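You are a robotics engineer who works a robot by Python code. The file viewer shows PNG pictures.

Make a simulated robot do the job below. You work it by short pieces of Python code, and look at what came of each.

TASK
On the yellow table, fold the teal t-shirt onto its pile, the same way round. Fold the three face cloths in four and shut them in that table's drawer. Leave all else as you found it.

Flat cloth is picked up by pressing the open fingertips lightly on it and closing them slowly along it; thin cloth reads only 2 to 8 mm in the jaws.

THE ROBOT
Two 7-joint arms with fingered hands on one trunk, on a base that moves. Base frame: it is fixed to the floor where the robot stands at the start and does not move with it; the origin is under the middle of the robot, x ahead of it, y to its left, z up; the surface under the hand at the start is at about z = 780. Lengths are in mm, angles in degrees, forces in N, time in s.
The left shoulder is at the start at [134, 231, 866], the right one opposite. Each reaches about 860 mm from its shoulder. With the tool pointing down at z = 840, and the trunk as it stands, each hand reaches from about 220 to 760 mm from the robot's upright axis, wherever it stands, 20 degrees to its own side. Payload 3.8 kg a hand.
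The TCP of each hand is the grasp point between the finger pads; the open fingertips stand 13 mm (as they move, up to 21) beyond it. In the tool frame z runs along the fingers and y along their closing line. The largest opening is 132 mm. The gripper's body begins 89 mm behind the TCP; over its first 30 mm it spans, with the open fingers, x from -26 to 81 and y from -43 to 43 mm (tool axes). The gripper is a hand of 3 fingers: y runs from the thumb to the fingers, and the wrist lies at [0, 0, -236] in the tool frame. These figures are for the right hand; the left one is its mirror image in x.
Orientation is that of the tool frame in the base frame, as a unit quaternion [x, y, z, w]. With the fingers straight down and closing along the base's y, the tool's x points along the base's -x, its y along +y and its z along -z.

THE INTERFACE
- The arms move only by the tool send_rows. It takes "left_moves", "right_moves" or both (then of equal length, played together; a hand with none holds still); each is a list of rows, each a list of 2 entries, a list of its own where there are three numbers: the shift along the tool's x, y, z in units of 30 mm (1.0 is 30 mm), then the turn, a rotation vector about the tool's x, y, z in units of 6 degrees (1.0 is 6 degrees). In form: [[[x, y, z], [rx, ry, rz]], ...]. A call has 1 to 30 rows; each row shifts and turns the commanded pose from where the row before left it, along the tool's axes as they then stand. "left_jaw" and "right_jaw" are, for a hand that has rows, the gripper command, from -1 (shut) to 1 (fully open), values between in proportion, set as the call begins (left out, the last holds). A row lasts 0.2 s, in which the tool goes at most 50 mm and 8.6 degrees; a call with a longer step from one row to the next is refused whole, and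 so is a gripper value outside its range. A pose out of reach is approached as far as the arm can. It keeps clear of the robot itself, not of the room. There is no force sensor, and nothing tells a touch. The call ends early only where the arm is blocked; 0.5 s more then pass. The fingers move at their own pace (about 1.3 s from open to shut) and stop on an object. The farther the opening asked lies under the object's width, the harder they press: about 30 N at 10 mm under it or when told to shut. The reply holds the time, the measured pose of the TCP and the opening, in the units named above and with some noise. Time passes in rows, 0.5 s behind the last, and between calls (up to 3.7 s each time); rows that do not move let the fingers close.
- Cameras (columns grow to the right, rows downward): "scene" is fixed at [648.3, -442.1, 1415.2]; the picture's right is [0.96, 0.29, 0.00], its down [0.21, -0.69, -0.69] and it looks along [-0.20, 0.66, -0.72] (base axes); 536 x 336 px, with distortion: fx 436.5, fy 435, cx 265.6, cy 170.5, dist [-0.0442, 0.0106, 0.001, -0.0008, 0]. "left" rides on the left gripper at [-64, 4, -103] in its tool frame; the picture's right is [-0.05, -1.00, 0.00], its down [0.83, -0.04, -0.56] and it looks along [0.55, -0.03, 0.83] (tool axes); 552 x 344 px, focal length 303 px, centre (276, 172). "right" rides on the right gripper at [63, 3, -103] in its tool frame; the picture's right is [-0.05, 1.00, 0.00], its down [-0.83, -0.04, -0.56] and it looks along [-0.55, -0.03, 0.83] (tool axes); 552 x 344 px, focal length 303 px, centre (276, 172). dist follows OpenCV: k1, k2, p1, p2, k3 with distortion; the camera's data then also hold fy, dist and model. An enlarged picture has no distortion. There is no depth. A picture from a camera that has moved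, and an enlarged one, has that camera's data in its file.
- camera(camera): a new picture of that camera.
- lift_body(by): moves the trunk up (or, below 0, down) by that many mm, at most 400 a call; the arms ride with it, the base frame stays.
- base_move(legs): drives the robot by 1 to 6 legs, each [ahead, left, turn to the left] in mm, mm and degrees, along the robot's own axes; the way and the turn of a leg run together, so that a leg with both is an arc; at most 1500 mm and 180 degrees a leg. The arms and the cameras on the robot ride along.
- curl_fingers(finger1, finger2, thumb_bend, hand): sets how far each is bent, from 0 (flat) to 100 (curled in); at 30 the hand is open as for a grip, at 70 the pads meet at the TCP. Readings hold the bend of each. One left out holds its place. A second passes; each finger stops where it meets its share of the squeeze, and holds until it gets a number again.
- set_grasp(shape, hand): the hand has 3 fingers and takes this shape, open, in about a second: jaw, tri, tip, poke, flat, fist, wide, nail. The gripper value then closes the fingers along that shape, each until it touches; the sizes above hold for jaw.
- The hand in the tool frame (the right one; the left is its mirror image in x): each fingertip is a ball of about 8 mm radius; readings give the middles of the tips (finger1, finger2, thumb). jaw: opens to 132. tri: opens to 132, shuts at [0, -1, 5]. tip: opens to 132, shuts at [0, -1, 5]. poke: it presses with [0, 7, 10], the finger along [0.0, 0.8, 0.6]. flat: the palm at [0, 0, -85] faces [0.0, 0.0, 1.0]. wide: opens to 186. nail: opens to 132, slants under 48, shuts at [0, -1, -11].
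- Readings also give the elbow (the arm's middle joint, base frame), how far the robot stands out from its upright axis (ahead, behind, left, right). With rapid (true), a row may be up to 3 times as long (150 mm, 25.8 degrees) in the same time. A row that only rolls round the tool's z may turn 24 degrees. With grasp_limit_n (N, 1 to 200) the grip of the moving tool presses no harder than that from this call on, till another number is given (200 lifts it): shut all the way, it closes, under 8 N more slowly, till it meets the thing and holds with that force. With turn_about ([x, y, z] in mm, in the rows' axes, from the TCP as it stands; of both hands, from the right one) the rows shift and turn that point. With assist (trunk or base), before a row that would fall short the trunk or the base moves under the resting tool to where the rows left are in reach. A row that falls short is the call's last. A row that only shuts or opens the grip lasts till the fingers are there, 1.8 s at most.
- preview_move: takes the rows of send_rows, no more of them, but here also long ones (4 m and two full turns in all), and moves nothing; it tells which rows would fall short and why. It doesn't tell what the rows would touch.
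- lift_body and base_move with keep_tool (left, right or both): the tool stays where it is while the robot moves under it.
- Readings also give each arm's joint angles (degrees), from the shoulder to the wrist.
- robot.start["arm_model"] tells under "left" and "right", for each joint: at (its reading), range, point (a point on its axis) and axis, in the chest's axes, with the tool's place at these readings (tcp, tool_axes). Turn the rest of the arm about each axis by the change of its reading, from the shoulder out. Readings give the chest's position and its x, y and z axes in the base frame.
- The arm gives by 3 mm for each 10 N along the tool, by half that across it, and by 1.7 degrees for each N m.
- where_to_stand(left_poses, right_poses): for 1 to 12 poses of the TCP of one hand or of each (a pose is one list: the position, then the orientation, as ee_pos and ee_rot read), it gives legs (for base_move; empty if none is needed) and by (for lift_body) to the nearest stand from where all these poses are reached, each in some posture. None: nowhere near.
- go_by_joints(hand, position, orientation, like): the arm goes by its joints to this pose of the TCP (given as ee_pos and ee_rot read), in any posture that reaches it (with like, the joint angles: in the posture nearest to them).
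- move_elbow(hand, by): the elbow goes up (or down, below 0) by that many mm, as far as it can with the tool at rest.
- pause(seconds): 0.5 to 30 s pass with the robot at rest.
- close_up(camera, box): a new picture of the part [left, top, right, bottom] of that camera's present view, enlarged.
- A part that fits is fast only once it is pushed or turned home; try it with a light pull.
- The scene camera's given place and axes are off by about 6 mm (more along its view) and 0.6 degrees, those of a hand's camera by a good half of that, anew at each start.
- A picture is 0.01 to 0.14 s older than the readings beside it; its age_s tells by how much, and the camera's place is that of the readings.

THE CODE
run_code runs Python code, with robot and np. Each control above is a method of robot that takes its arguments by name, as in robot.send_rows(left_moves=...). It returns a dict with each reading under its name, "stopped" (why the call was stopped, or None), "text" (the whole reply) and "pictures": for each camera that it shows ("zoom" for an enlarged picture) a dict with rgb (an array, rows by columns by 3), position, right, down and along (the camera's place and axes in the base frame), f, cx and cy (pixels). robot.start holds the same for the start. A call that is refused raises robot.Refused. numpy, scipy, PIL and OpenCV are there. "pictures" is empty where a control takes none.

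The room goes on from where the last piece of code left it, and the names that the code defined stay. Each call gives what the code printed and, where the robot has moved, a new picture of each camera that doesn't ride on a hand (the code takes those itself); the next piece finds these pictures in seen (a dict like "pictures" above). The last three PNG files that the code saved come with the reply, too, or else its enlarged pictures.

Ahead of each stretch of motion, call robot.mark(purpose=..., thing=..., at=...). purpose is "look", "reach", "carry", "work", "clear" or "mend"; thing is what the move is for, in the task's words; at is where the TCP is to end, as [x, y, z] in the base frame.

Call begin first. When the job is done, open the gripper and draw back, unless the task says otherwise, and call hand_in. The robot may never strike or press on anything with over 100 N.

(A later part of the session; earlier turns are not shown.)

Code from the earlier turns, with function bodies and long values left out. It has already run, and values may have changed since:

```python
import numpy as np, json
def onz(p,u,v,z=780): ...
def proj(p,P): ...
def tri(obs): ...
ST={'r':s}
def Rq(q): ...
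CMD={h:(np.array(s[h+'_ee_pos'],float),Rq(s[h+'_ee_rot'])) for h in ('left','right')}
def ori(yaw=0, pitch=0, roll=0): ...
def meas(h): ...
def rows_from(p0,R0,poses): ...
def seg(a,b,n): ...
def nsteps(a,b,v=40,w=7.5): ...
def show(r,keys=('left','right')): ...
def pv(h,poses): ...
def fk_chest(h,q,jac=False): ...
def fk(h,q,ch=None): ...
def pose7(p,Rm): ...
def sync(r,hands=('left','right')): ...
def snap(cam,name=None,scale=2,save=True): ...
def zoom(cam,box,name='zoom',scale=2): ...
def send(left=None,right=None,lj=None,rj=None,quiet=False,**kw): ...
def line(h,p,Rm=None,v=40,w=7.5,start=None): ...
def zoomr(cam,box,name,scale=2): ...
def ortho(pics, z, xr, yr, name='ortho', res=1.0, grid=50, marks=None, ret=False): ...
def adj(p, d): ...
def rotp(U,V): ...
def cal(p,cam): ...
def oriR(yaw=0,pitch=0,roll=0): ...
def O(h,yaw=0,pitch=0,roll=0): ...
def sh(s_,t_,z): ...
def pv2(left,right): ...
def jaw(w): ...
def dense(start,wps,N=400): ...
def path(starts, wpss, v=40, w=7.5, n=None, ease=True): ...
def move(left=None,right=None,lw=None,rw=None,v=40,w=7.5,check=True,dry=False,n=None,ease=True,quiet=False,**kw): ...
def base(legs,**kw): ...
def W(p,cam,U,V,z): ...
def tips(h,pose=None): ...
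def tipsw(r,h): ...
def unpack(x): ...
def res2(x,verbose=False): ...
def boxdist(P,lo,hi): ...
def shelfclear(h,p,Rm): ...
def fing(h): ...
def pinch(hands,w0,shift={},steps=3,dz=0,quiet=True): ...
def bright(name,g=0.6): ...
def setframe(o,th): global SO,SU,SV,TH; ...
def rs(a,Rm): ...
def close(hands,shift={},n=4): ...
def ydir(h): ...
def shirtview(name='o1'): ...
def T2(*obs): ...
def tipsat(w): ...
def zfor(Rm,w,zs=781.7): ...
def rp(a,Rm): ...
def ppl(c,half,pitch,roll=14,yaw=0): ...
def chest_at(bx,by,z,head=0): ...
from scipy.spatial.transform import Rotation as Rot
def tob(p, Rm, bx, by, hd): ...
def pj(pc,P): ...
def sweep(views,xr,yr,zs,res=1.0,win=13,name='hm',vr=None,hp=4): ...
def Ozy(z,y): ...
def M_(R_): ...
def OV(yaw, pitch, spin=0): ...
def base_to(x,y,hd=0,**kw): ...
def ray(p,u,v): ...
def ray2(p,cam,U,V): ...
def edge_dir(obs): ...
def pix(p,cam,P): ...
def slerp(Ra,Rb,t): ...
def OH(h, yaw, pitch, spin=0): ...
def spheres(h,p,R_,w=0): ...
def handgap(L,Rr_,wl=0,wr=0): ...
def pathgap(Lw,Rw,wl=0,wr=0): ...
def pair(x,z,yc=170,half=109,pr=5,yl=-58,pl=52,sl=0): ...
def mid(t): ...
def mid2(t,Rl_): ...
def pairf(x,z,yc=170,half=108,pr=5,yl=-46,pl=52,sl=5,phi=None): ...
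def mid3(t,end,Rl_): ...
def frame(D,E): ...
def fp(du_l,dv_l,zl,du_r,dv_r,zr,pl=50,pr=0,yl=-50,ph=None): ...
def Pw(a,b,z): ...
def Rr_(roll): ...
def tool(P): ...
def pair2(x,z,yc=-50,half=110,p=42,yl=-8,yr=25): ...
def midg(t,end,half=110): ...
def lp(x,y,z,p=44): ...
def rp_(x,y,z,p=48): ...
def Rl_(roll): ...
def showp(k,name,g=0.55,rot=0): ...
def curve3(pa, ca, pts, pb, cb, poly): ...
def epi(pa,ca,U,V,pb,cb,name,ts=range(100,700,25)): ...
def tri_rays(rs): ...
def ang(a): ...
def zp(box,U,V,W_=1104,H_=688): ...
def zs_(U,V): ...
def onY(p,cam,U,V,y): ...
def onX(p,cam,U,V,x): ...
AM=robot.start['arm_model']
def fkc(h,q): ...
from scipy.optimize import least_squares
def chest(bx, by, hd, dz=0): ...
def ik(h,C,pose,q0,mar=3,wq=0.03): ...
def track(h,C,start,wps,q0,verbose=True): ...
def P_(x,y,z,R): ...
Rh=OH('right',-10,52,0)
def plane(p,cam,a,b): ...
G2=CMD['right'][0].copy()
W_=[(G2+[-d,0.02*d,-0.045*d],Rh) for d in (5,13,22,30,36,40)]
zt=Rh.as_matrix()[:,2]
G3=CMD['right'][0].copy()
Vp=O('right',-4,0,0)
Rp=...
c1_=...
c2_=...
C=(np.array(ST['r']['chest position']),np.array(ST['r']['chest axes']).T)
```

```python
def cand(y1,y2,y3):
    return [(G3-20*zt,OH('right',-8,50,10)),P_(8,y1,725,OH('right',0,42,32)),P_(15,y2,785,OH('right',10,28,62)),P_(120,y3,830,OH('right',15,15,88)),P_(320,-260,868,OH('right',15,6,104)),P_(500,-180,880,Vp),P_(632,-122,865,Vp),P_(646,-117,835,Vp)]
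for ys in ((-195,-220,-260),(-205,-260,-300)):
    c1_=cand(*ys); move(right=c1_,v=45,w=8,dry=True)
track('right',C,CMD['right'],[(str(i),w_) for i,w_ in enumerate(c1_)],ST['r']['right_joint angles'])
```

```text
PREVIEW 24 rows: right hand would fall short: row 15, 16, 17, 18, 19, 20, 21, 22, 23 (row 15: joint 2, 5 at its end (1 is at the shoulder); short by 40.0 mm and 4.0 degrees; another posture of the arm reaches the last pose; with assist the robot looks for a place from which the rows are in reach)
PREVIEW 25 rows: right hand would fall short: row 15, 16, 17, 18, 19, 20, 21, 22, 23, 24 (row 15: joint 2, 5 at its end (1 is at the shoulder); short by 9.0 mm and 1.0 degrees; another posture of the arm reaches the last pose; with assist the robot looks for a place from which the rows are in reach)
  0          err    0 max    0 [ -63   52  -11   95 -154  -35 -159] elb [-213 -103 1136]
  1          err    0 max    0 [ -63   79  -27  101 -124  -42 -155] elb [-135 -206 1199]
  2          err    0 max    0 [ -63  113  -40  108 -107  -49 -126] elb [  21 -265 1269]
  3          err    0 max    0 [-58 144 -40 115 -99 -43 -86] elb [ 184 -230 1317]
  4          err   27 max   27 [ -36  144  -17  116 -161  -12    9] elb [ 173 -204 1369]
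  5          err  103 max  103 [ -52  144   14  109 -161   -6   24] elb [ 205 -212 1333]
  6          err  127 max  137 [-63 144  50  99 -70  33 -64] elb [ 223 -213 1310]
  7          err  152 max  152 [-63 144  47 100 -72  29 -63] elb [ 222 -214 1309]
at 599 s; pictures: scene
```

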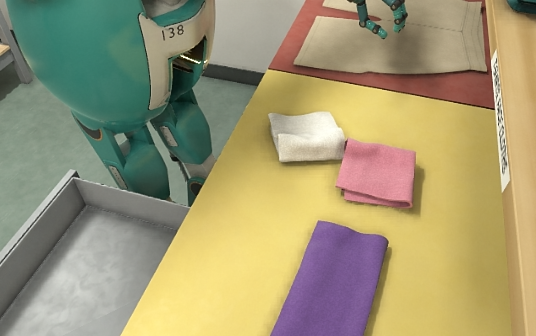

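```python
def fkw(h,q,C):
    p,Rm,pts,_=fkc(h,q); return C[0]+C[1]@p, Rot.from_matrix(C[1]@Rm), (C[0]+pts@C[1].T)
def ikp(h,C,p,q0,wq=None):
    rg=np.array(AM[h]['range']); lo,hi=rg[:,0]+3,rg[:,1]-3
    s=least_squares(lambda q: np.r_[fkw(h,q,C)[0]-p,0.3*(q-q0)],np.clip(q0,lo+.1,hi-.1),bounds=(lo,hi)); return s.x
qs=np.array(ST['r']['right_joint angles'])
q1=ikp('right',C,G3-22*zt+[0,-2,0],qs+[-1,0,0,4,0,3,3])
q2=ikp('right',C,np.array([8,-205,735.]),np.array([-58,50,-5,108,-157,0,-155.]))
q3=ikp('right',C,np.array([25,-245,800.]),np.array([-48,58,0,120,-152,38,-140.]))
q4=ikp('right',C,np.array([140,-280,840.]),np.array([-25,64,0,125,-148,72,-120.]))
q5=ik('right',C,P_(330,-240,868,O('right',0,0,0)),np.array([15,62,-15,115,-140,95,-90.]),wq=0.1)[0]
WP=[]
for q in (q1,q2,q3,q4,q5):
    p,Rm,pts=fkw('right',q,C); M=Rm.as_matrix(); WP.append((p,Rm)); print(np.round(q),np.round(p),'z',np.round(M[:,2],2),'y',np.round(M[:,1],2),'wr',np.round(pts[5]),'el',np.round(pts[3]))
c3_=WP+[P_(500,-170,880,Vp),P_(632,-122,865,Vp),P_(646,-117,835,Vp)]
move(right=c3_,v=45,w=8,dry=True)
```

```text
[ -63.   49.   -8.   93. -158.  -36. -163.] [  14. -186.  695.] z [ 0.8 -0.1 -0.6] y [ 0.6 -0.1  0.8] wr [-169. -156.  842.] el [-219.  -88. 1129.]
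[ -63.   24.    2.   93. -154.  -45. -155.] [   9. -206.  733.] z [ 0.8 -0.6 -0.3] y [ 0.1 -0.4  0.9] wr [-174.  -76.  807.] el [-234.   37. 1077.]
[ -63.   60.   18.  140. -154.   78. -140.] [  26. -245.  798.] z [-0.2 -0.4 -0.9] y [ 0.9 -0.5  0. ] wr [  69. -151. 1011.] el [-190. -147. 1160.]
[ -38.   76.   10.  140. -147.   95. -120.] [ 140. -280.  839.] z [-0.2 -0.5 -0.8] y [ 0.8 -0.5  0.2] wr [ 180. -154. 1035.] el [ -90. -233. 1138.]
[   5.   63.    9.  117. -113.  106.  -83.] [ 330. -240.  868.] z [-0. -0. -1.] y [ 0. -1.  0.] wr [ 330. -240. 1104.] el [  40. -247. 1032.]
PREVIEW 35 rows: right hand would fall short: row 4, 5, 6, 7, 8, 9, 10 (row 4: joint 1, 7 at its end (1 is at the shoulder); short by 11.0 mm and 11.0 degrees; another posture of the arm reaches the last pose; with assist the robot looks for a place from which the rows are in reach)
at 599 s; pictures: scene
```

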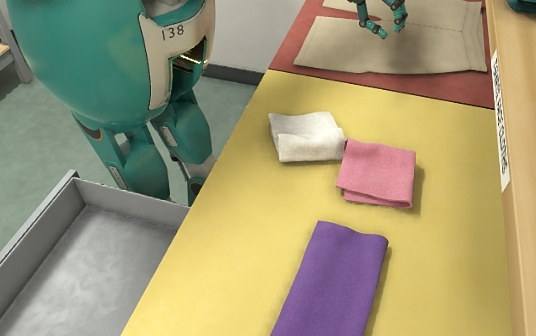

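```python
def cand2(sp,pit,yy,yw):
    return [(G3-20*zt,OH('right',-9,51,sp*0.35)),P_(8,-185+0.4*(yy+185),742,OH('right',yw,(pit+50)/2,sp*0.8)),P_(14,yy,800,OH('right',yw,pit,sp)),P_(130,yy-10,815,OH('right',yw,46,sp*0.6)),P_(290,-210,850,OH('right',-8,46,5)),P_(450,-165,885,OH('right',-10,26,42)),P_(625,-123,868,Vp),P_(646,-117,835,Vp)]
for a in ((28,42,-230,-8),(28,42,-280,-8),(40,42,-260,0),(20,35,-300,-15),(35,50,-240,-10)):
    print(a,end=' '); move(right=cand2(*a),v=45,w=8,dry=True)
```

```text
(28, 42, -230, -8) PREVIEW 25 rows: right hand would fall short: row 7, 8, 9, 10, 11, 24, 25 (row 7: joint 7 at its end (1 is at the shoulder); short by 27.0 mm and 2.0 degrees; another posture of the arm reaches the last pose; with assist the robot looks for a place from which the rows are in reach)
(28, 42, -280, -8) PREVIEW 25 rows: right hand would fall short: row 10, 11, 12, 22, 23, 24, 25 (row 10: joint 1, 7 at its end (1 is at the shoulder); short by 45.0 mm and 3.0 degrees; another posture of the arm reaches the last pose; with assist the robot looks for a place from which the rows are in reach)
(40, 42, -260, 0) PREVIEW 26 rows: right hand would fall short: row 11, 12, 20, 21, 22, 23, 24, 25 (row 11: joint 1, 7 at its end (1 is at the shoulder); short by 32.0 mm and 3.0 degrees; another posture of the arm reaches the last pose; with assist the robot looks for a place from which the rows are in reach)
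(20, 35, -300, -15) PREVIEW 26 rows: right hand would fall short: row 3, 8, 9, 10, 11, 12, 13, 24, 25, 26 (row 3: joint 1, 7 at its end (1 is at the shoulder); short by 13.0 mm and 3.0 degrees; another posture of the arm reaches the last pose; with assist the robot looks for a place from which the rows are in reach)
(35, 50, -240, -10) PREVIEW 25 rows: right hand would fall short: row 9, 10, 11, 12, 23, 24, 25 (row 9: joint 7 at its end (1 is at the shoulder); short by 36.0 mm and 4.0 degrees; another posture of the arm reaches the last pose; with assist the robot looks for a place from which the rows are in reach)
at 599 s; pictures: scene
```

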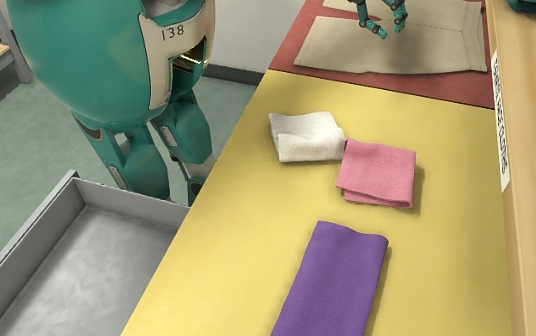

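```python
HP=np.array([[0,-25,8],[0,25,8],[0,-55,-33],[12,55,-33],[-12,55,-33],[0,-46,-95],[0,46,-95],[75,0,-105],[-50,0,-105],[0,0,-236]],float)  # hand sample points (tool frame)
def boxd(P,lo,hi):
    d=np.maximum(np.array(lo)-P,P-np.array(hi)); return np.linalg.norm(np.maximum(d,0),axis=-1)+np.minimum(d.max(-1),0)
def optpath(h,C,qa,qb,N,boxes,mar=12,init=None,skip=1):
    rg=np.array(AM[h]['range']); Q0=init if init is not None else np.linspace(qa,qb,N+2)[1:-1]
    def f(x):
        Q=np.vstack([qa,x.reshape(N,7),qb]); res=[0.25*np.diff(Q,axis=0).ravel(),0.4*np.diff(Q,2,axis=0).ravel()]
        T=[fkw(h,q,C) for q in Q]; P=np.array([t[0] for t in T]); res.append(0.07*np.diff(P,axis=0).ravel())
        for i,(q,t) in enumerate(zip(Q[1:-1],T[1:-1])):
            m=min(mar,3+3*i); res.append(2*np.maximum(0,np.maximum(rg[:,0]+m-q,q-rg[:,1]+m)))
            pts=t[0]+t[1].apply(HP)
            for lo,hi,cl in boxes: res.append(1.0*np.maximum(0,min(cl,8+8*i)-boxd(pts,lo,hi)))
        return np.concatenate(res)
    s=least_squares(f,Q0.ravel(),max_nfev=40); return np.vstack([qa,s.x.reshape(N,7),qb])
boxes=[((22,-265,685),(70,-115,700),20),((62,-415,600),(400,35,752),28),((362,-480,600),(1060,470,800),45)]
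qa=q1.copy(); qa=ik('right',C,(G3-22*zt,OH('right',-10,51,3)),qs,mar=2)[0]; print(qa)
qb=ik('right',C,P_(420,-230,880,O('right',10,10,0)),np.array([35,55,-25,110,-135,100,-90.]),wq=0.1)[0]; print(qb)
N=11
via=np.array([-45,60,-5,85,-140,20,-150.]); init=np.vstack([np.linspace(qa,via,6)[1:],np.linspace(via,qb,8)[1:-1]])
Q=optpath('right',C,qa,qb,N,boxes,init=init)
WP=[]
for q in Q:
    p,Rm,pts=fkw('right',q,C); M=Rm.as_matrix(); WP.append((p,Rm)); print(np.round(q).astype(int),np.round(p),'z',np.round(M[:,2],1),'y',np.round(M[:,1],1),'el',np.round(pts[3]),[round(boxd(p+Rm.apply(HP),lo,hi).min()) for lo,hi,_ in boxes])
move(right=WP,v=45,w=8,dry=True)
```

```text
[ -63.6   49.    -8.3   94.8 -156.7  -34.4 -163.8]
[  17.2   60.1    2.   110.2 -114.8   99.7  -92.3]
[ -64   49   -8   95 -157  -34 -164] [  14. -184.  696.] z [ 0.8 -0.1 -0.6] y [ 0.6 -0.2  0.8] el [-220.  -87. 1132.] [10, 27, 327]
[ -59   60  -14   93 -129  -26 -152] [  12. -256.  673.] z [ 0.6 -0.2 -0.7] y [ 0.5 -0.6  0.6] el [-187. -145. 1138.] [8, 33, 333]
[ -53   71  -19   92 -103  -17 -140] [   7. -315.  659.] z [ 0.5 -0.3 -0.8] y [ 0.2 -0.9  0.4] el [-146. -194. 1150.] [47, 44, 338]
[ -47   81  -24   89  -82   -8 -130] [   3. -368.  661.] z [ 0.3 -0.3 -0.9] y [-0.1 -1.   0.3] el [-101. -230. 1166.] [49, 32, 316]
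[ -40   90  -29   85  -67    2 -121] [   2. -415.  680.] z [ 0.1 -0.2 -1. ] y [-0.3 -0.9  0.2] el [ -60. -253. 1185.] [91, 44, 302]
[ -34   96  -33   81  -60   14 -114] [  10. -454.  711.] z [ 0.  -0.2 -1. ] y [-0.4 -0.9  0.2] el [ -28. -265. 1204.] [138, 28, 286]
[ -24  101  -34   78  -61   25 -108] [  77. -484.  752.] z [-0.  -0.2 -1. ] y [-0.5 -0.9  0.2] el [   0. -272. 1220.] [184, 28, 228]
[ -14  101  -32   80  -68   38 -104] [ 142. -465.  770.] z [-0.  -0.1 -1. ] y [-0.4 -0.9  0.1] el [  13. -275. 1218.] [200, 29, 170]
[  -6   98  -28   84  -79   51 -100] [ 205. -435.  790.] z [-0.  -0.1 -1. ] y [-0.3 -1.   0.1] el [  23. -278. 1207.] [219, 28, 124]
[  2  93 -22  89 -90  64 -98] [ 264. -393.  805.] z [-0.1 -0.  -1. ] y [-0.1 -1.   0. ] el [  31. -281. 1179.] [241, 43, 96]
[   8   84  -14   96 -100   77  -95] [ 321. -344.  825.] z [-0. -0. -1.] y [ 0. -1.  0.] el [  44. -281. 1138.] [281, 64, 45]
[  13   73   -6  103 -108   89  -94] [ 378. -289.  854.] z [ 0.1 -0.  -1. ] y [ 0.1 -1.   0. ] el [  65. -272. 1085.] [338, 93, 45]
[  17   60    2  110 -115  100  -92] [ 420. -230.  880.] z [ 0.2  0.  -1. ] y [ 0.2 -1.   0. ] el [  94. -248. 1024.] [387, 121, 72]
PREVIEW 28 rows: every row is in reach
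at 599 s; pictures: scene
```

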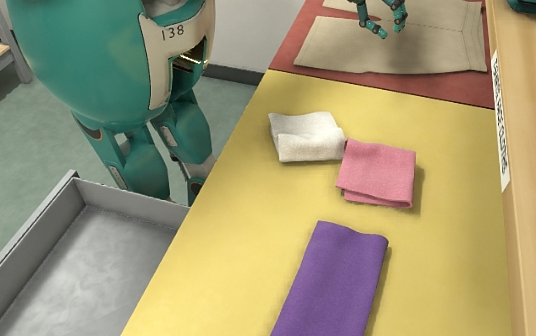

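```python
def Ozy_(z,y):
    z=np.array(z,float); z/=np.linalg.norm(z); y=np.array(y,float); y-=z*(y@z); y/=np.linalg.norm(y); return Ozy(z,y)
def clear_path(h,wps,boxes,pts=HP):
    P=path([CMD[h]],[wps],v=12,w=3,ease=False)[0]
    D=np.array([[boxd(p+Rm.apply(pts),lo,hi).min() for lo,hi,_ in boxes] for p,Rm in P]); return D
def cand3(y2,y3,y4):
    return [(G3-32*zt+[0,-6,-3],OH('right',-10,50,6)),
      P_(-5,-245,712,Ozy_([.58,-.2,-.79],[.5,-.65,.55])),
      P_(0,y2,752,Ozy_([.32,-.25,-.91],[.1,-.95,.3])),
      P_(40,y3,795,Ozy_([.1,-.2,-.97],[-.2,-.95,.2])),
      P_(190,y4,825,Ozy_([0,-.1,-1],[-.15,-1,.1])),
      P_(380,-280,865,O('right',0,2,0)),P_(530,-180,878,O('right',-4,3,0)),P_(632,-123,862,Vp),P_(646,-117,835,Vp)]
for a in ((-300,-345,-345),(-320,-375,-370),(-340,-410,-400)):
    c=cand3(*a); print(a,end=' '); move(right=c,v=45,w=8,dry=True); D=clear_path('right',c,boxes); print(np.round(D[3:].min(0)),np.round(D[:10,0]))
```

```text
(-300, -345, -345) PREVIEW 29 rows: every row is in reach
[15. 35. 27.] [ 3.  9. 13. 15. 16. 17. 17. 18. 18. 19.]
(-320, -375, -370) PREVIEW 29 rows: right hand would fall short: row 18, 19, 20, 21, 22, 23, 24, 25, 26, 27, 28 (row 18: joint 2, 5 at its end (1 is at the shoulder); short by 32.0 mm and 1.0 degrees; another posture of the arm reaches the last pose; with assist the robot looks for a place from which the rows are in reach)
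[15. 35. 27.] [ 3.  9. 13. 15. 16. 17. 17. 18. 18. 19.]
(-340, -410, -400) PREVIEW 29 rows: right hand would fall short: row 18, 19, 20, 21, 22, 23, 24, 25, 26, 27, 28 (row 18: joint 2, 5 at its end (1 is at the shoulder); short by 25.0 mm and 1.0 degrees; another posture of the arm reaches the last pose; with assist the robot looks for a place from which the rows are in reach)
[15. 35. 27.] [ 3.  9. 13. 15. 16. 17. 17. 18. 18. 19.]
at 599 s; pictures: scene
```

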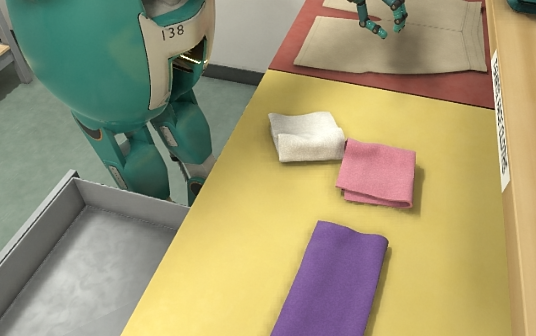

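```python
robot.mark(purpose='reach',thing='purple face cloth',at=[646,-117,799])
c=cand3(-300,-345,-345); c[0]=(G3-35*zt+[0,-4,-3],OH('right',-10,50,5)); c[1]=(np.array([-8,-245,713.]),c[1][1]); c[-1]=P_(646,-117,845,Vp)
P=path([CMD['right']],[c],v=48,w=8.4)[0]; P=[CMD['right']]*2+P; print(len(P))
t=pv2(None,P[2:][:30]); print(t)
if 'every row' in t:
    r=send(right=P[:30],rj=jaw(42),grasp_limit_n=200)
    if len(P)>30 and not r['stopped']: r=send(right=P[30:])
pr=snap('right','r'); ps=snap('scene','s')
```

```text
29
every row is in reach
t 606.7 stopped None base [141.5, 276.5, -14.9] chest [127.1, 277.7, 1181.3] trunk [-479.0, 2.0]
  right [ 645.1 -117.1  844.8] z [0.0, 0.0, -1.0] y [-0.07, -1.0, -0.0] w 42.1 err [-0.9 -0.1 -0.2] 0.3 J [68.2, 37.8, -46.1, 57.4, -115.2, 91.6, -74.5] elb [348.0, -150.2, 1085.1]
at 607 s; pictures: scene, r.png, s.png
```

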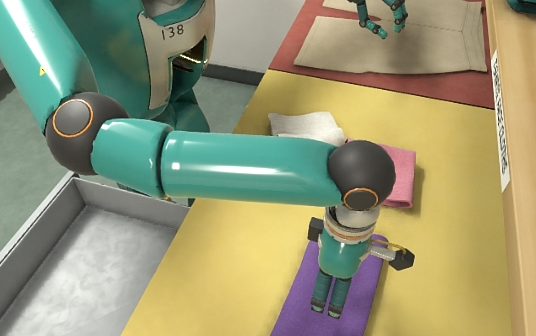

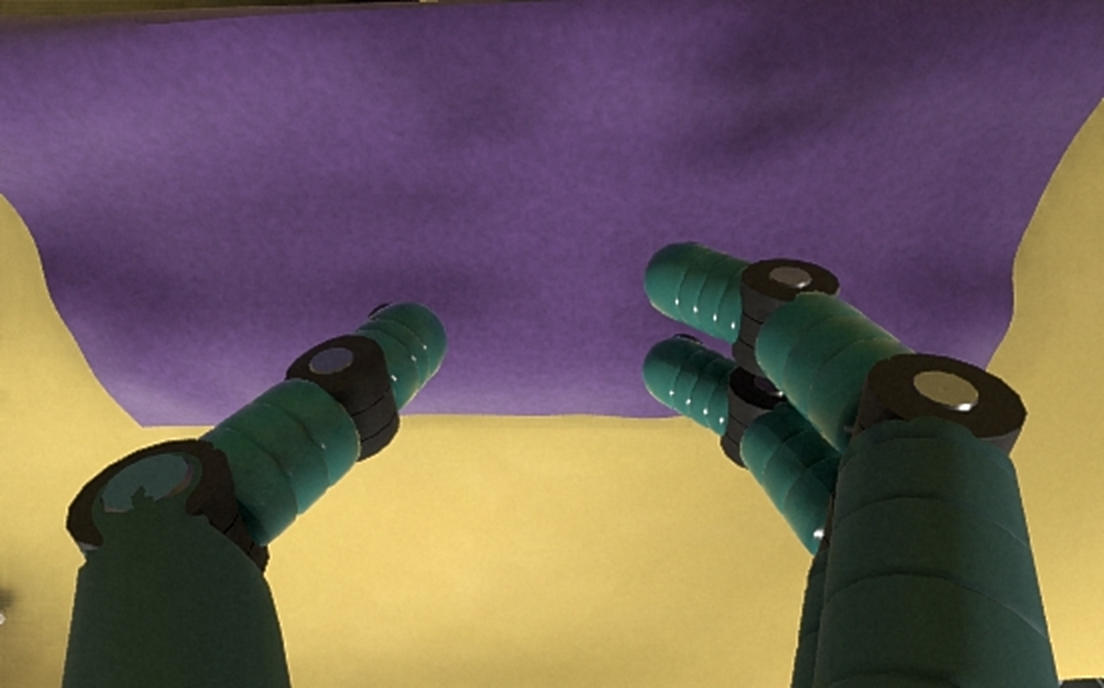

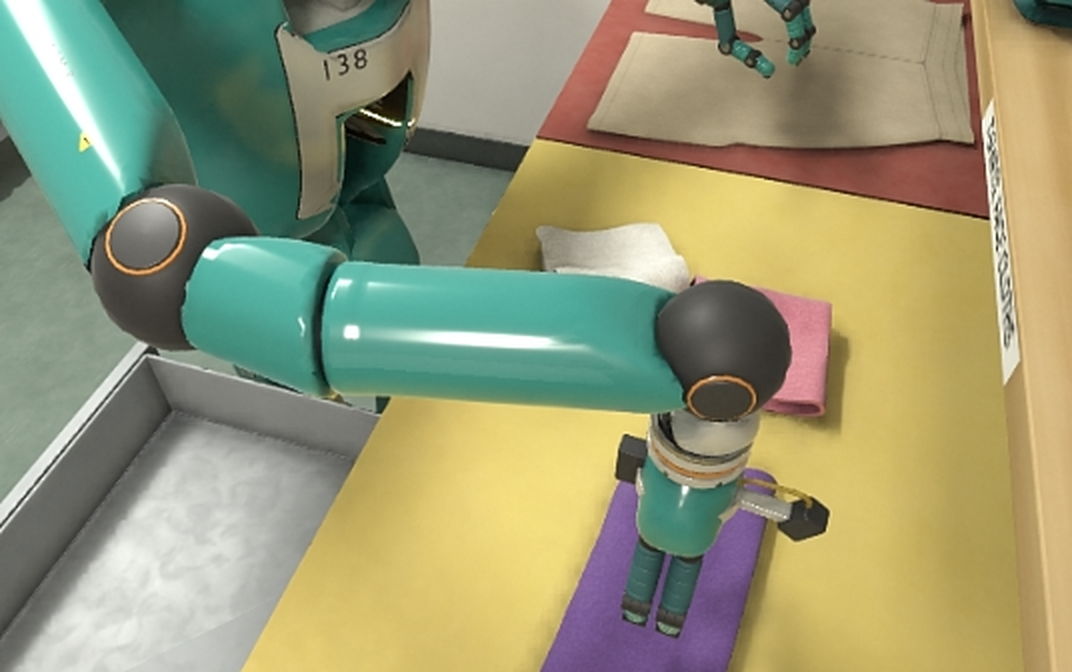

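```python
Le=[W(pr,'right',U,V,z) for U,V,z in [(142,427,792),(90,365,794),(48,280,792),(0,195,792)]]
Re=[W(pr,'right',U,V,z) for U,V,z in [(992,368,795),(1013,290,794),(1040,200,788),(1100,100,792)]]
print(np.round(Le)); print(np.round(Re))
print('near',[np.round(W(pr,'right',U,V,792)) for U,V in [(142,427),(420,414),(670,417)]])
print('far',[np.round(W(pr,'right',U,V,790)) for U,V in [(5,28),(250,15),(450,3)]])
print('scene tips',tips('right'), W(ps,'scene',637,618,tips('right')[1][2]), W(ps,'scene',668,628,tips('right')[0][2]))
```

```text
[[592.  31. 792.]
 [620.  33. 794.]
 [650.  30. 792.]
 [676.  29. 792.]]
[[ 584. -254.  795.]
 [ 613. -253.  794.]
 [ 638. -257.  788.]
 [ 665. -261.  792.]]
near [array([592.,  31., 792.]), array([586., -66., 792.]), array([ 574., -152.,  792.])]
far [array([713.,   4., 790.]), array([709., -55., 790.]), array([ 706., -102.,  790.])]
scene tips [[ 655.2 -147.3  840. ]
 [ 630.7 -144.4  840.1]
 [ 647.1  -87.6  840.6]] [ 630.1 -159.9  840.1] [ 652.4 -161.   840. ]
at 607 s; pictures: none, as the robot has not moved
```

```python
r=send(right=[P_(647,-115,z,Vp) for z in (838,826,815,808,803.5,801,801)],rj=jaw(80))
pr=snap('right','r'); zs=zoom('scene',[260,250,400,336],'zs')
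```

```text
t 608.1 stopped None base [141.5, 276.5, -14.9] chest [127.1, 278.0, 1181.3] trunk [-479.0, 2.0]
  right [ 647.1 -114.6  801. ] z [0.0, 0.0, -1.0] y [-0.07, -1.0, -0.0] w 78.8 err [0.1 0.4 0. ] 0.3 J [66.5, 34.7, -47.9, 52.1, -116.4, 86.3, -76.6] elb [350.0, -136.9, 1069.2]
at 608 s; pictures: scene, r.png, zs.png
```

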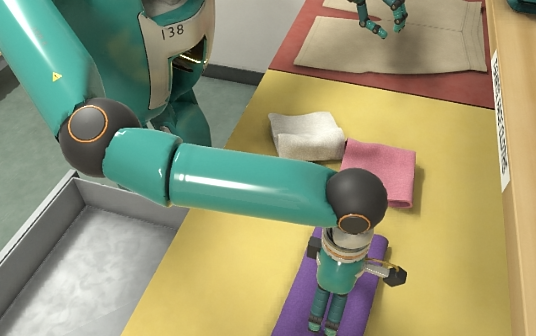

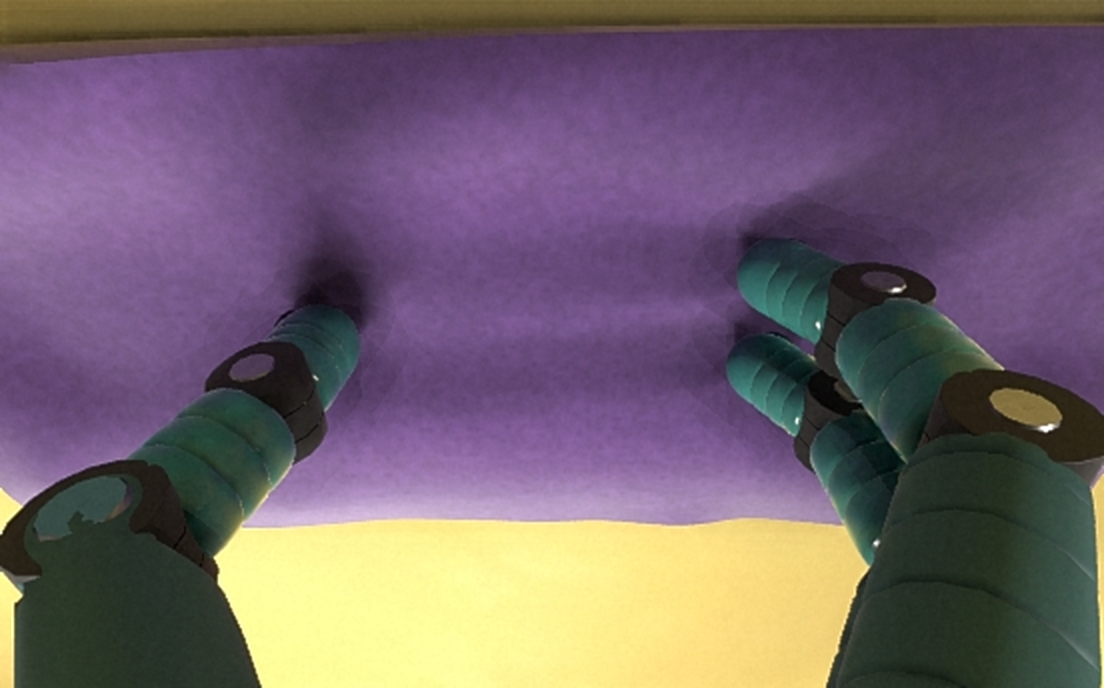

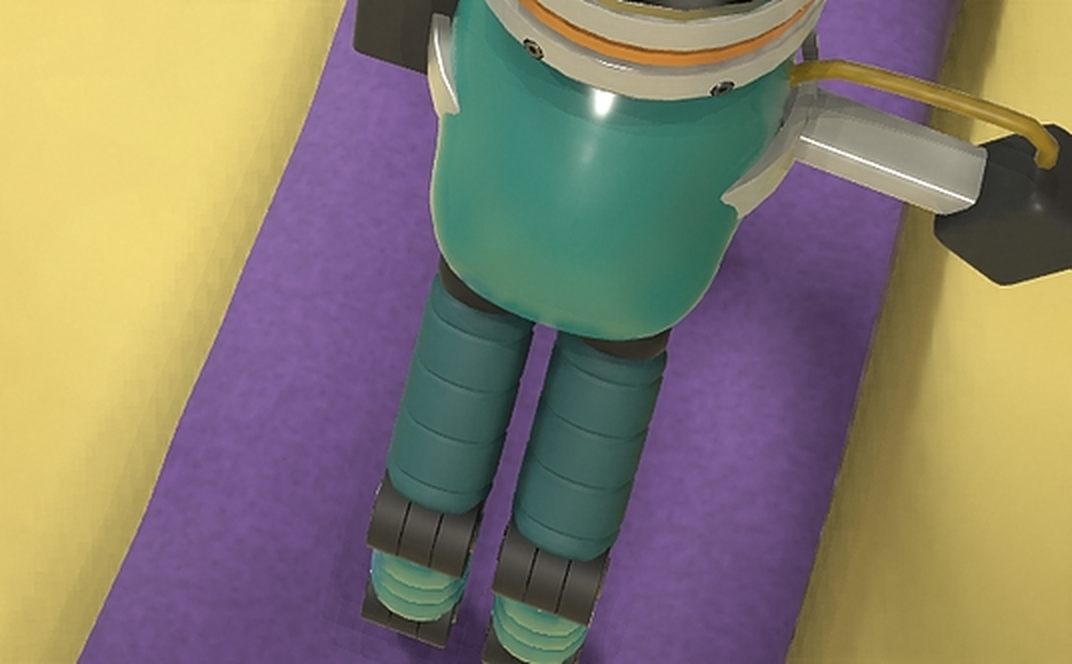

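```python
r=send(right=[P_(647,-115,z,Vp) for z in (799,798)])
print(fing('right'))
```

```text
t 608.7 stopped None base [141.5, 276.5, -14.9] chest [126.9, 278.2, 1181.4] trunk [-479.0, 2.0]
  right [ 647.  -114.7  799.7] z [0.0, 0.0, -1.0] y [-0.07, -1.0, -0.0] w 78.8 err [0.  0.3 1.7] 0.4 J [66.4, 34.6, -48.0, 51.8, -116.5, 86.0, -76.6] elb [350.0, -137.1, 1068.0]
([[12.0, 47.7, 5.5], [-12.3, 47.5, 5.0], [0.2, -49.0, 4.0]], [46.0, 46.0, 46.0])
at 609 s; pictures: scene
```

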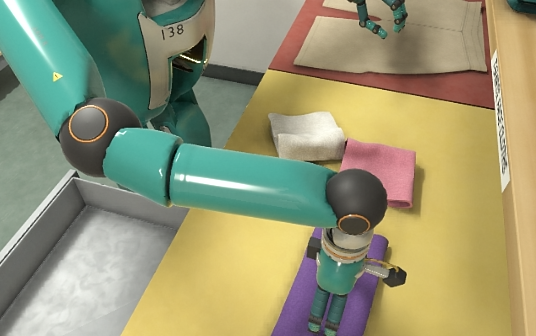

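```python
r=send(right=[P_(647,-115,798.5,Vp)]*12,rj=-1)
print(fing('right'))
pr=snap('right','r'); zs=zoom('scene',[260,230,420,330],'zs')
```

```text
t 611.6 stopped None base [141.5, 276.5, -14.9] chest [127.0, 278.1, 1181.3] trunk [-479.0, 2.0]
  right [ 647.4 -114.6  800.2] z [0.01, 0.0, -1.0] y [-0.07, -1.0, -0.0] w 13.3 err [0.4 0.4 1.7] 0.4 J [66.5, 34.6, -48.0, 51.9, -116.5, 86.0, -76.7] elb [350.0, -137.1, 1068.0]
([[12.4, 17.3, 5.9], [-11.7, 18.5, 5.2], [0.2, -14.5, 5.1]], [64.0, 64.0, 68.0])
at 612 s; pictures: scene, r.png, zs.png
```

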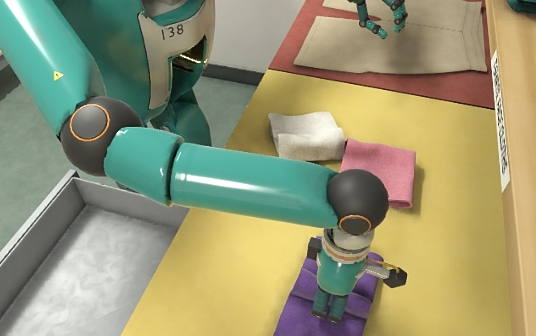

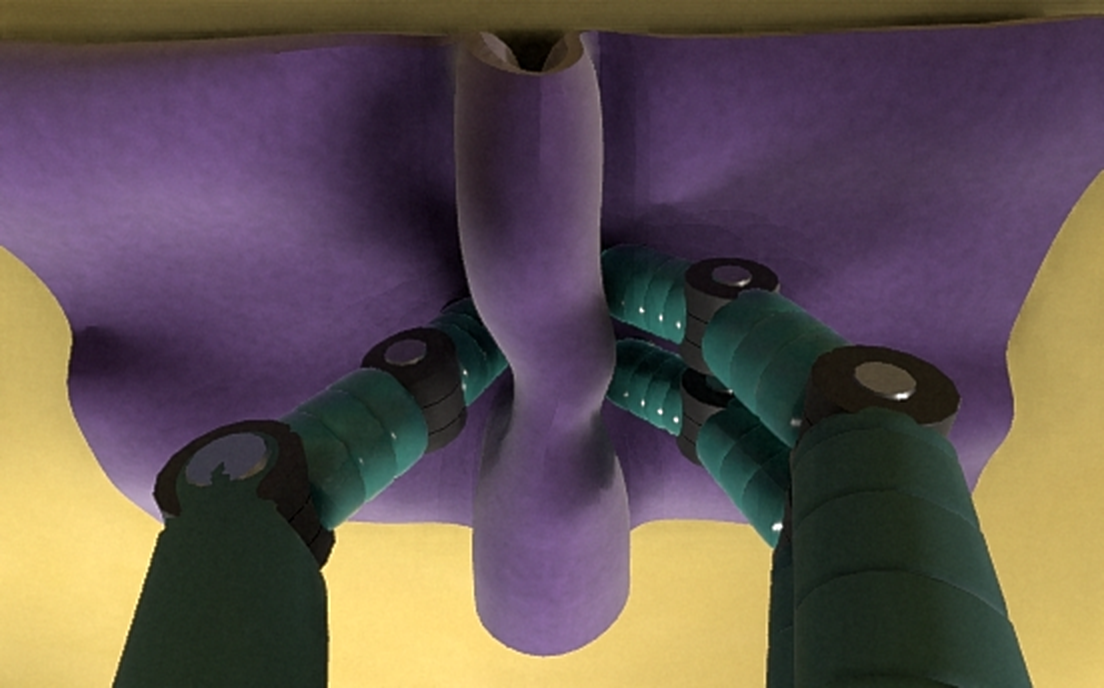

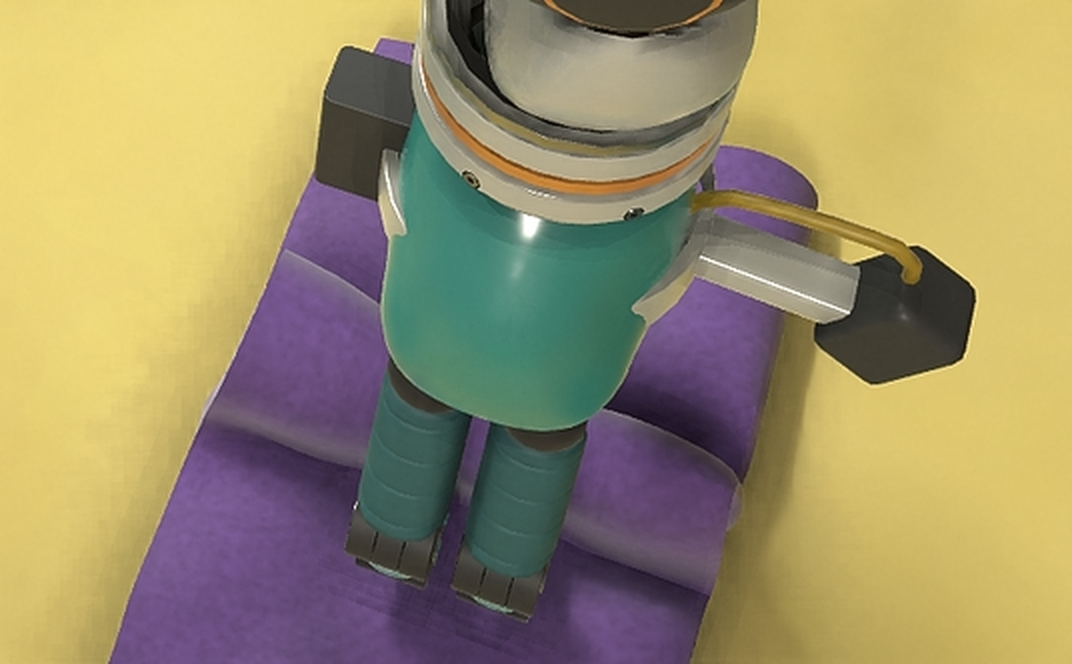

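```python
robot.mark(purpose='carry',thing='purple face cloth',at=[172,-220,692])
r=move(right=[P_(647,-115,860,Vp),P_(635,-116,945,Vp)],v=20)
print(fing('right'))
pr=snap('right','r'); zs=zoom('scene',[260,200,420,320],'zs'); ps=snap('scene','s')
```

```text
t 614.6 stopped None base [141.5, 276.5, -14.9] chest [127.1, 278.0, 1181.5] trunk [-479.0, 2.0]
  right [ 634.3 -116.1  945. ] z [-0.0, -0.0, -1.0] y [-0.08, -1.0, 0.0] w 5.5 err [-0.7 -0.1  0. ] 0.4 J [73.3, 43.4, -42.7, 66.5, -110.9, 102.8, -69.7] elb [345.9, -170.0, 1126.2]
([[11.8, 8.5, 4.5], [-12.7, 9.1, 4.3], [0.5, -11.4, 4.2]], [69.0, 70.0, 68.0])
at 616 s; pictures: scene, r.png, zs.png, s.png
```

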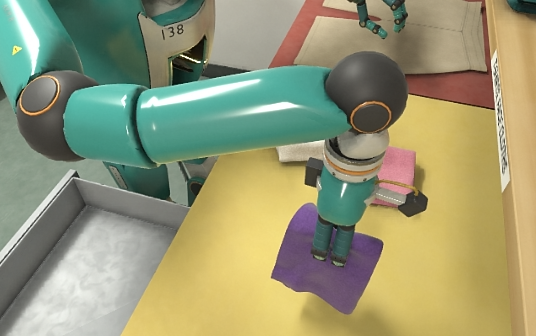

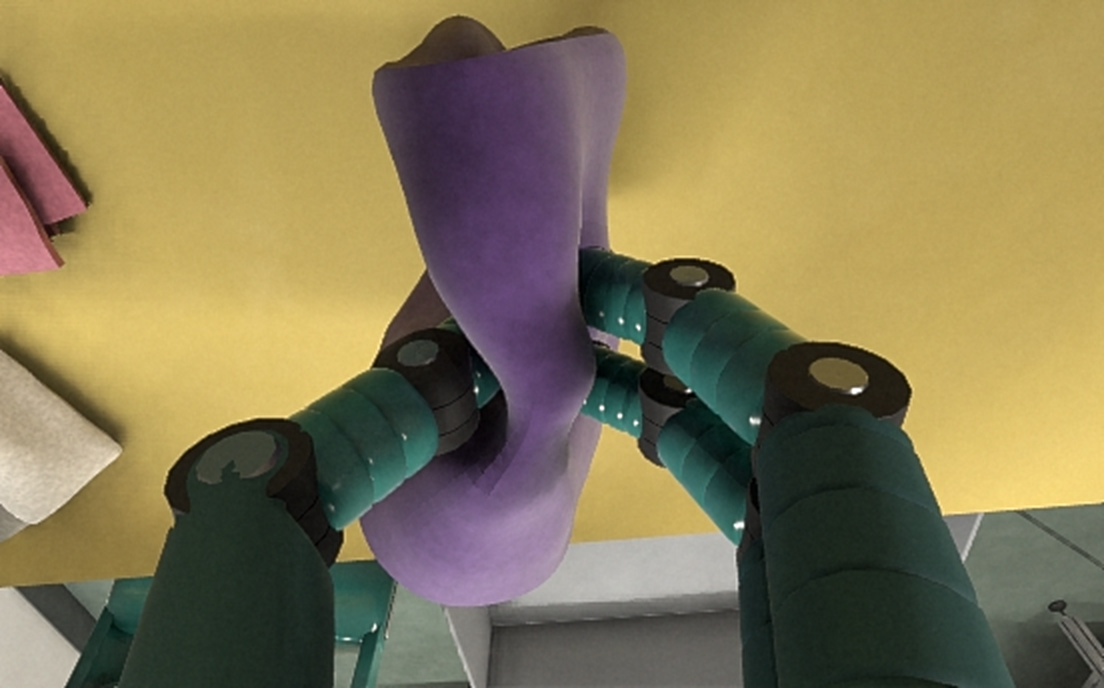

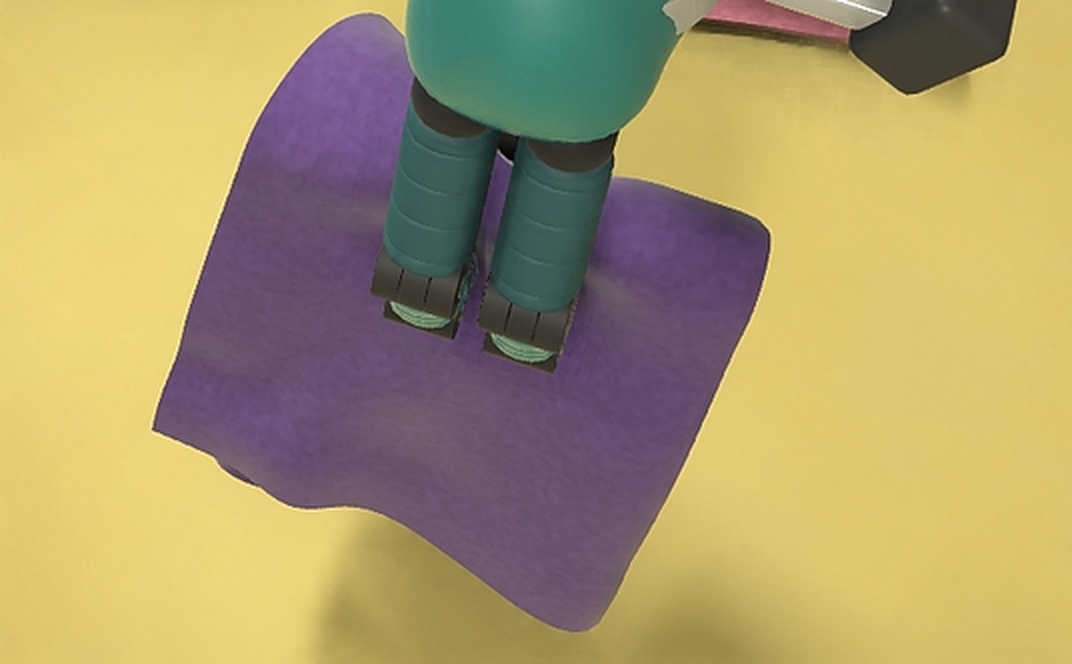

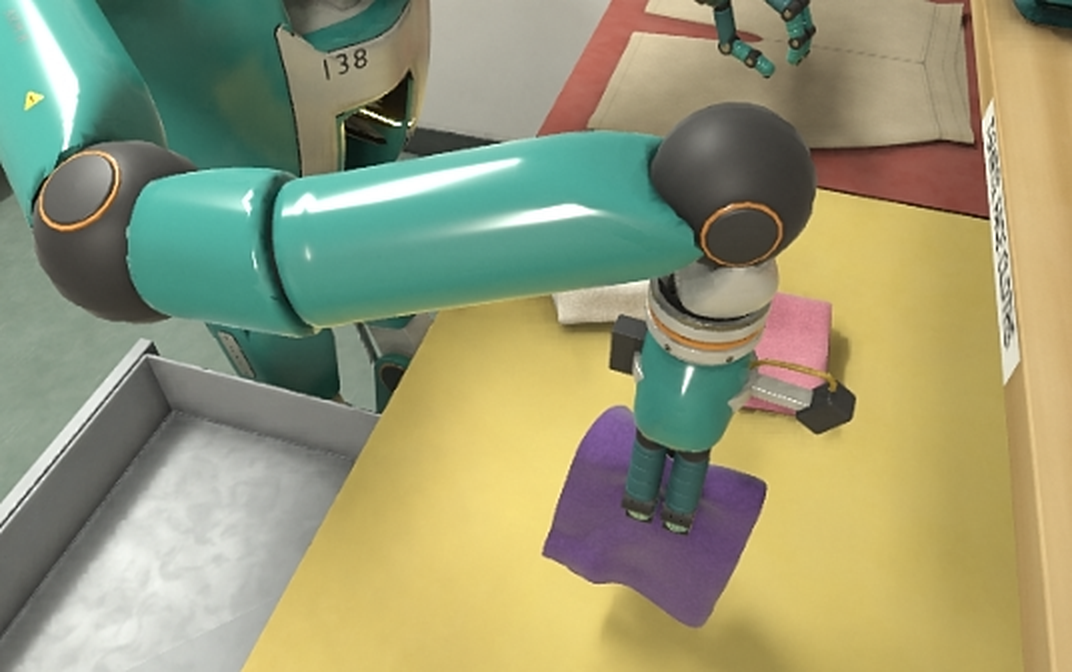

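```python
robot.mark(purpose='look',thing='purple face cloth',at=[600,-116,960])
r=move(right=[P_(600,-116,960,O('right',62,0,0))],v=25,w=8)
zs=zoom('scene',[230,185,390,305],'zs'); bright('zs',0.7); pr=snap('right','r')
```

```text
t 618.8 stopped None base [141.5, 276.5, -14.9] chest [126.6, 278.1, 1181.8] trunk [-479.0, 2.0]
  right [ 599.8 -115.4  960.1] z [-0.0, 0.0, -1.0] y [0.88, -0.47, -0.0] w 5.5 err [-0.2  0.6  0.1] 0.3 J [73.1, 51.7, -47.9, 78.2, -102.1, 101.2, -129.5] elb [318.1, -202.0, 1143.9]
at 619 s; pictures: scene, zs.png, r.png
```

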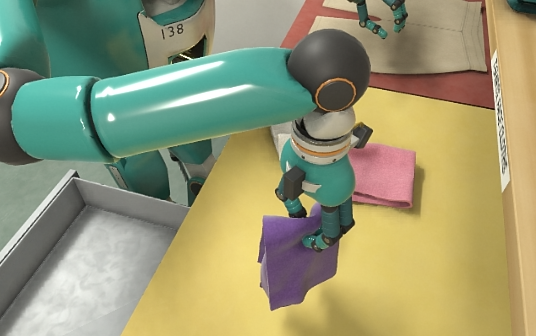

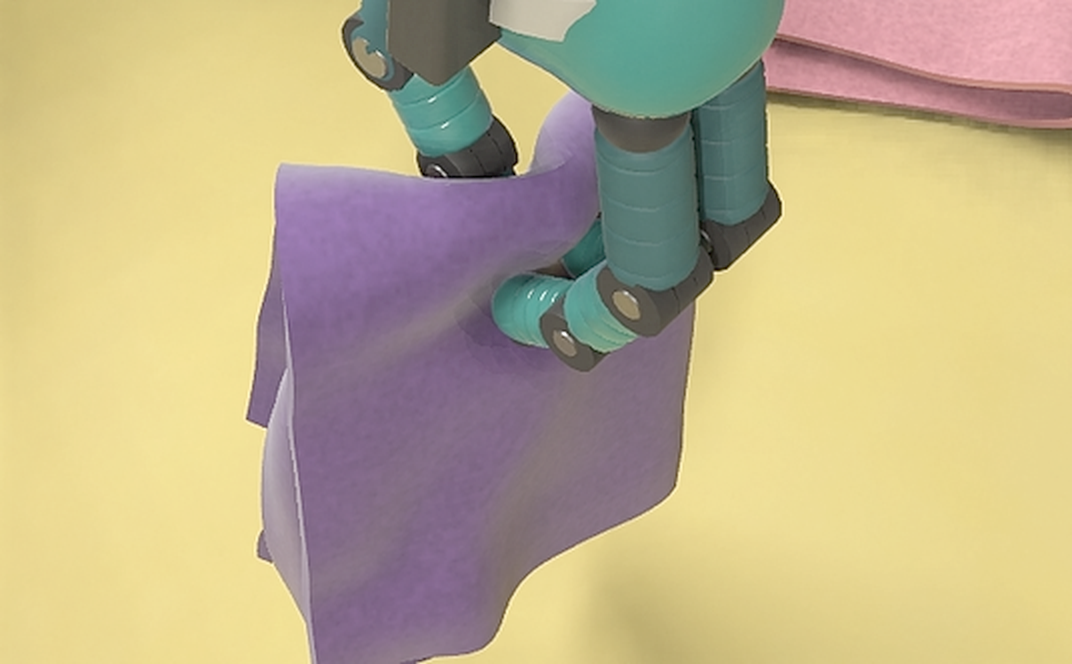

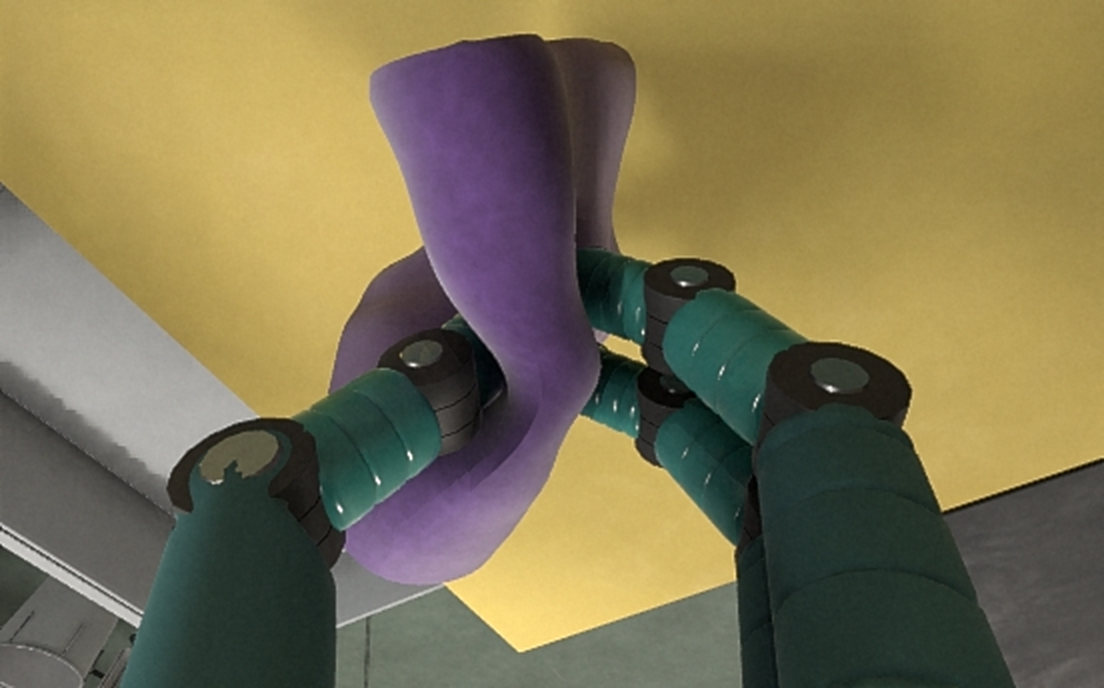

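```python
zs=zoom('scene',[220,205,370,318],'zs'); bright('zs',0.7)
```

```text
at 619 s; pictures: zs.png
```

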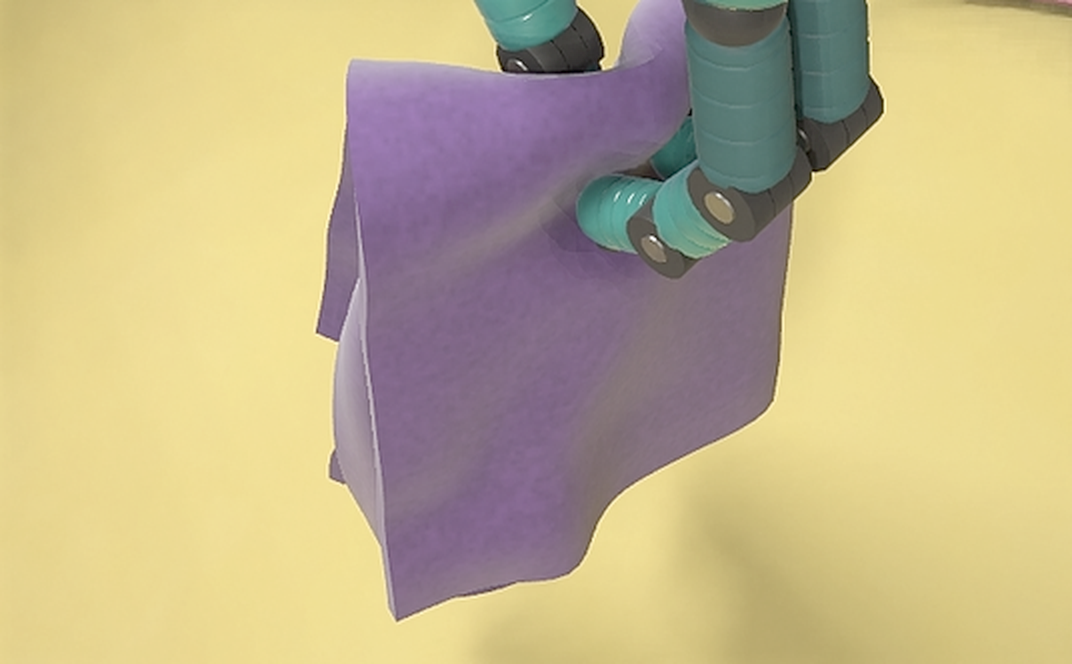

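```python
r=move(right=[P_(600,-116,985,O('right',97,0,0))],v=25,w=7)
robot.pause(seconds=1)
zs=zoom('scene',[230,195,380,308],'zs'); bright('zs',0.7)
```

```text
t 621.1 stopped None base [141.5, 276.5, -14.9] chest [126.8, 278.1, 1181.6] trunk [-479.0, 2.0]
  right [ 600.  -115.6  985.7] z [0.0, 0.0, -1.0] y [0.99, 0.13, 0.0] w 5.5 err [0.  0.4 0.7] 0.2 J [78.1, 54.3, -52.7, 78.4, -97.1, 100.4, -163.8] elb [319.0, -205.0, 1171.1]
at 622 s; pictures: scene, zs.png
```

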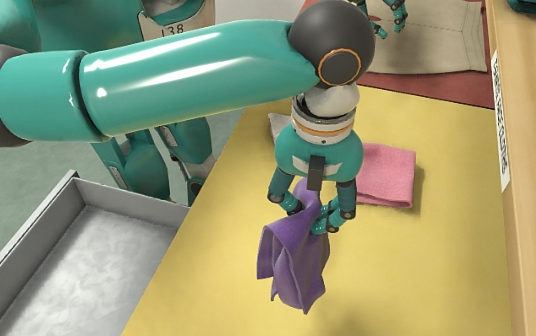

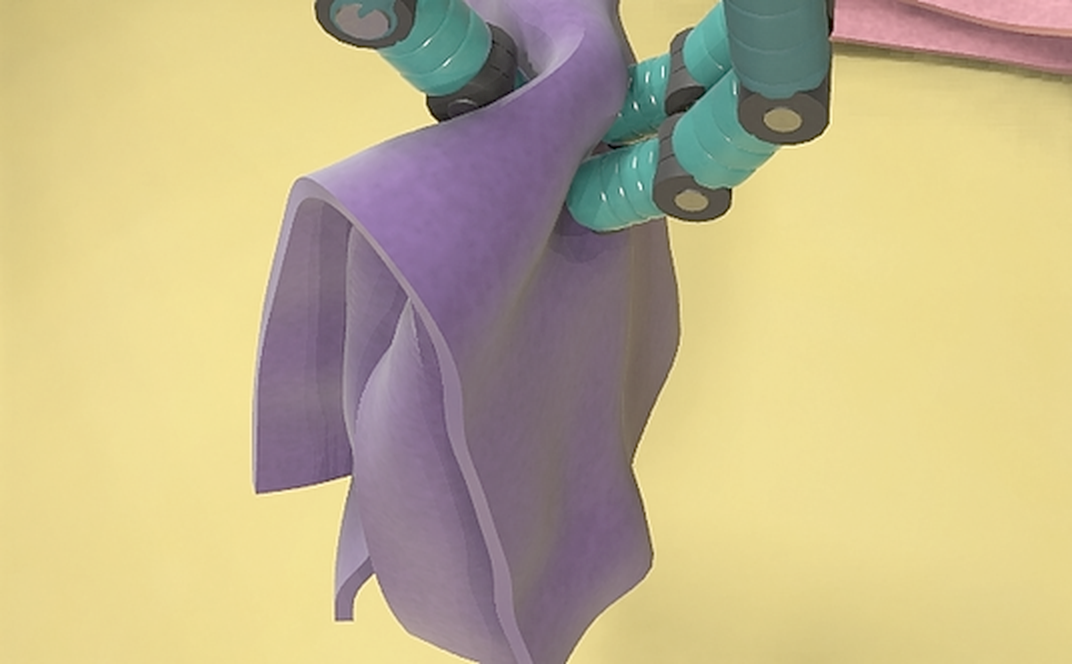

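```python
Rr=O('right',-35,10,0); Rl=OH('left',-60,76,90)
Rw=[P_(620,-70,1020,O('right',35,3,0)),P_(668,20,1075,Rr)]
Lw=[P_(625,400,940,OH('left',-42,58,45)),P_(570,175,978,Rl)]
print(pathgap(Lw,Rw,40,0))
move(left=Lw,right=Rw,v=35,w=8,dry=True)
move(left=Lw+[P_(630,70,975,Rl)],right=Rw+[Rw[-1]],v=35,w=8,dry=True)
print(np.round(Rr.as_matrix(),2))
```

```text
[(472, 591), (447, 534), (421, 477), (326, 377), (239, 285), (179, 207)]
PREVIEW 18 rows: every row is in reach
PREVIEW 22 rows: every row is in reach
[[ 0.8 -0.6  0.1]
 [-0.6 -0.8 -0.1]
 [ 0.2  0.  -1. ]]
at 622 s; pictures: scene
```

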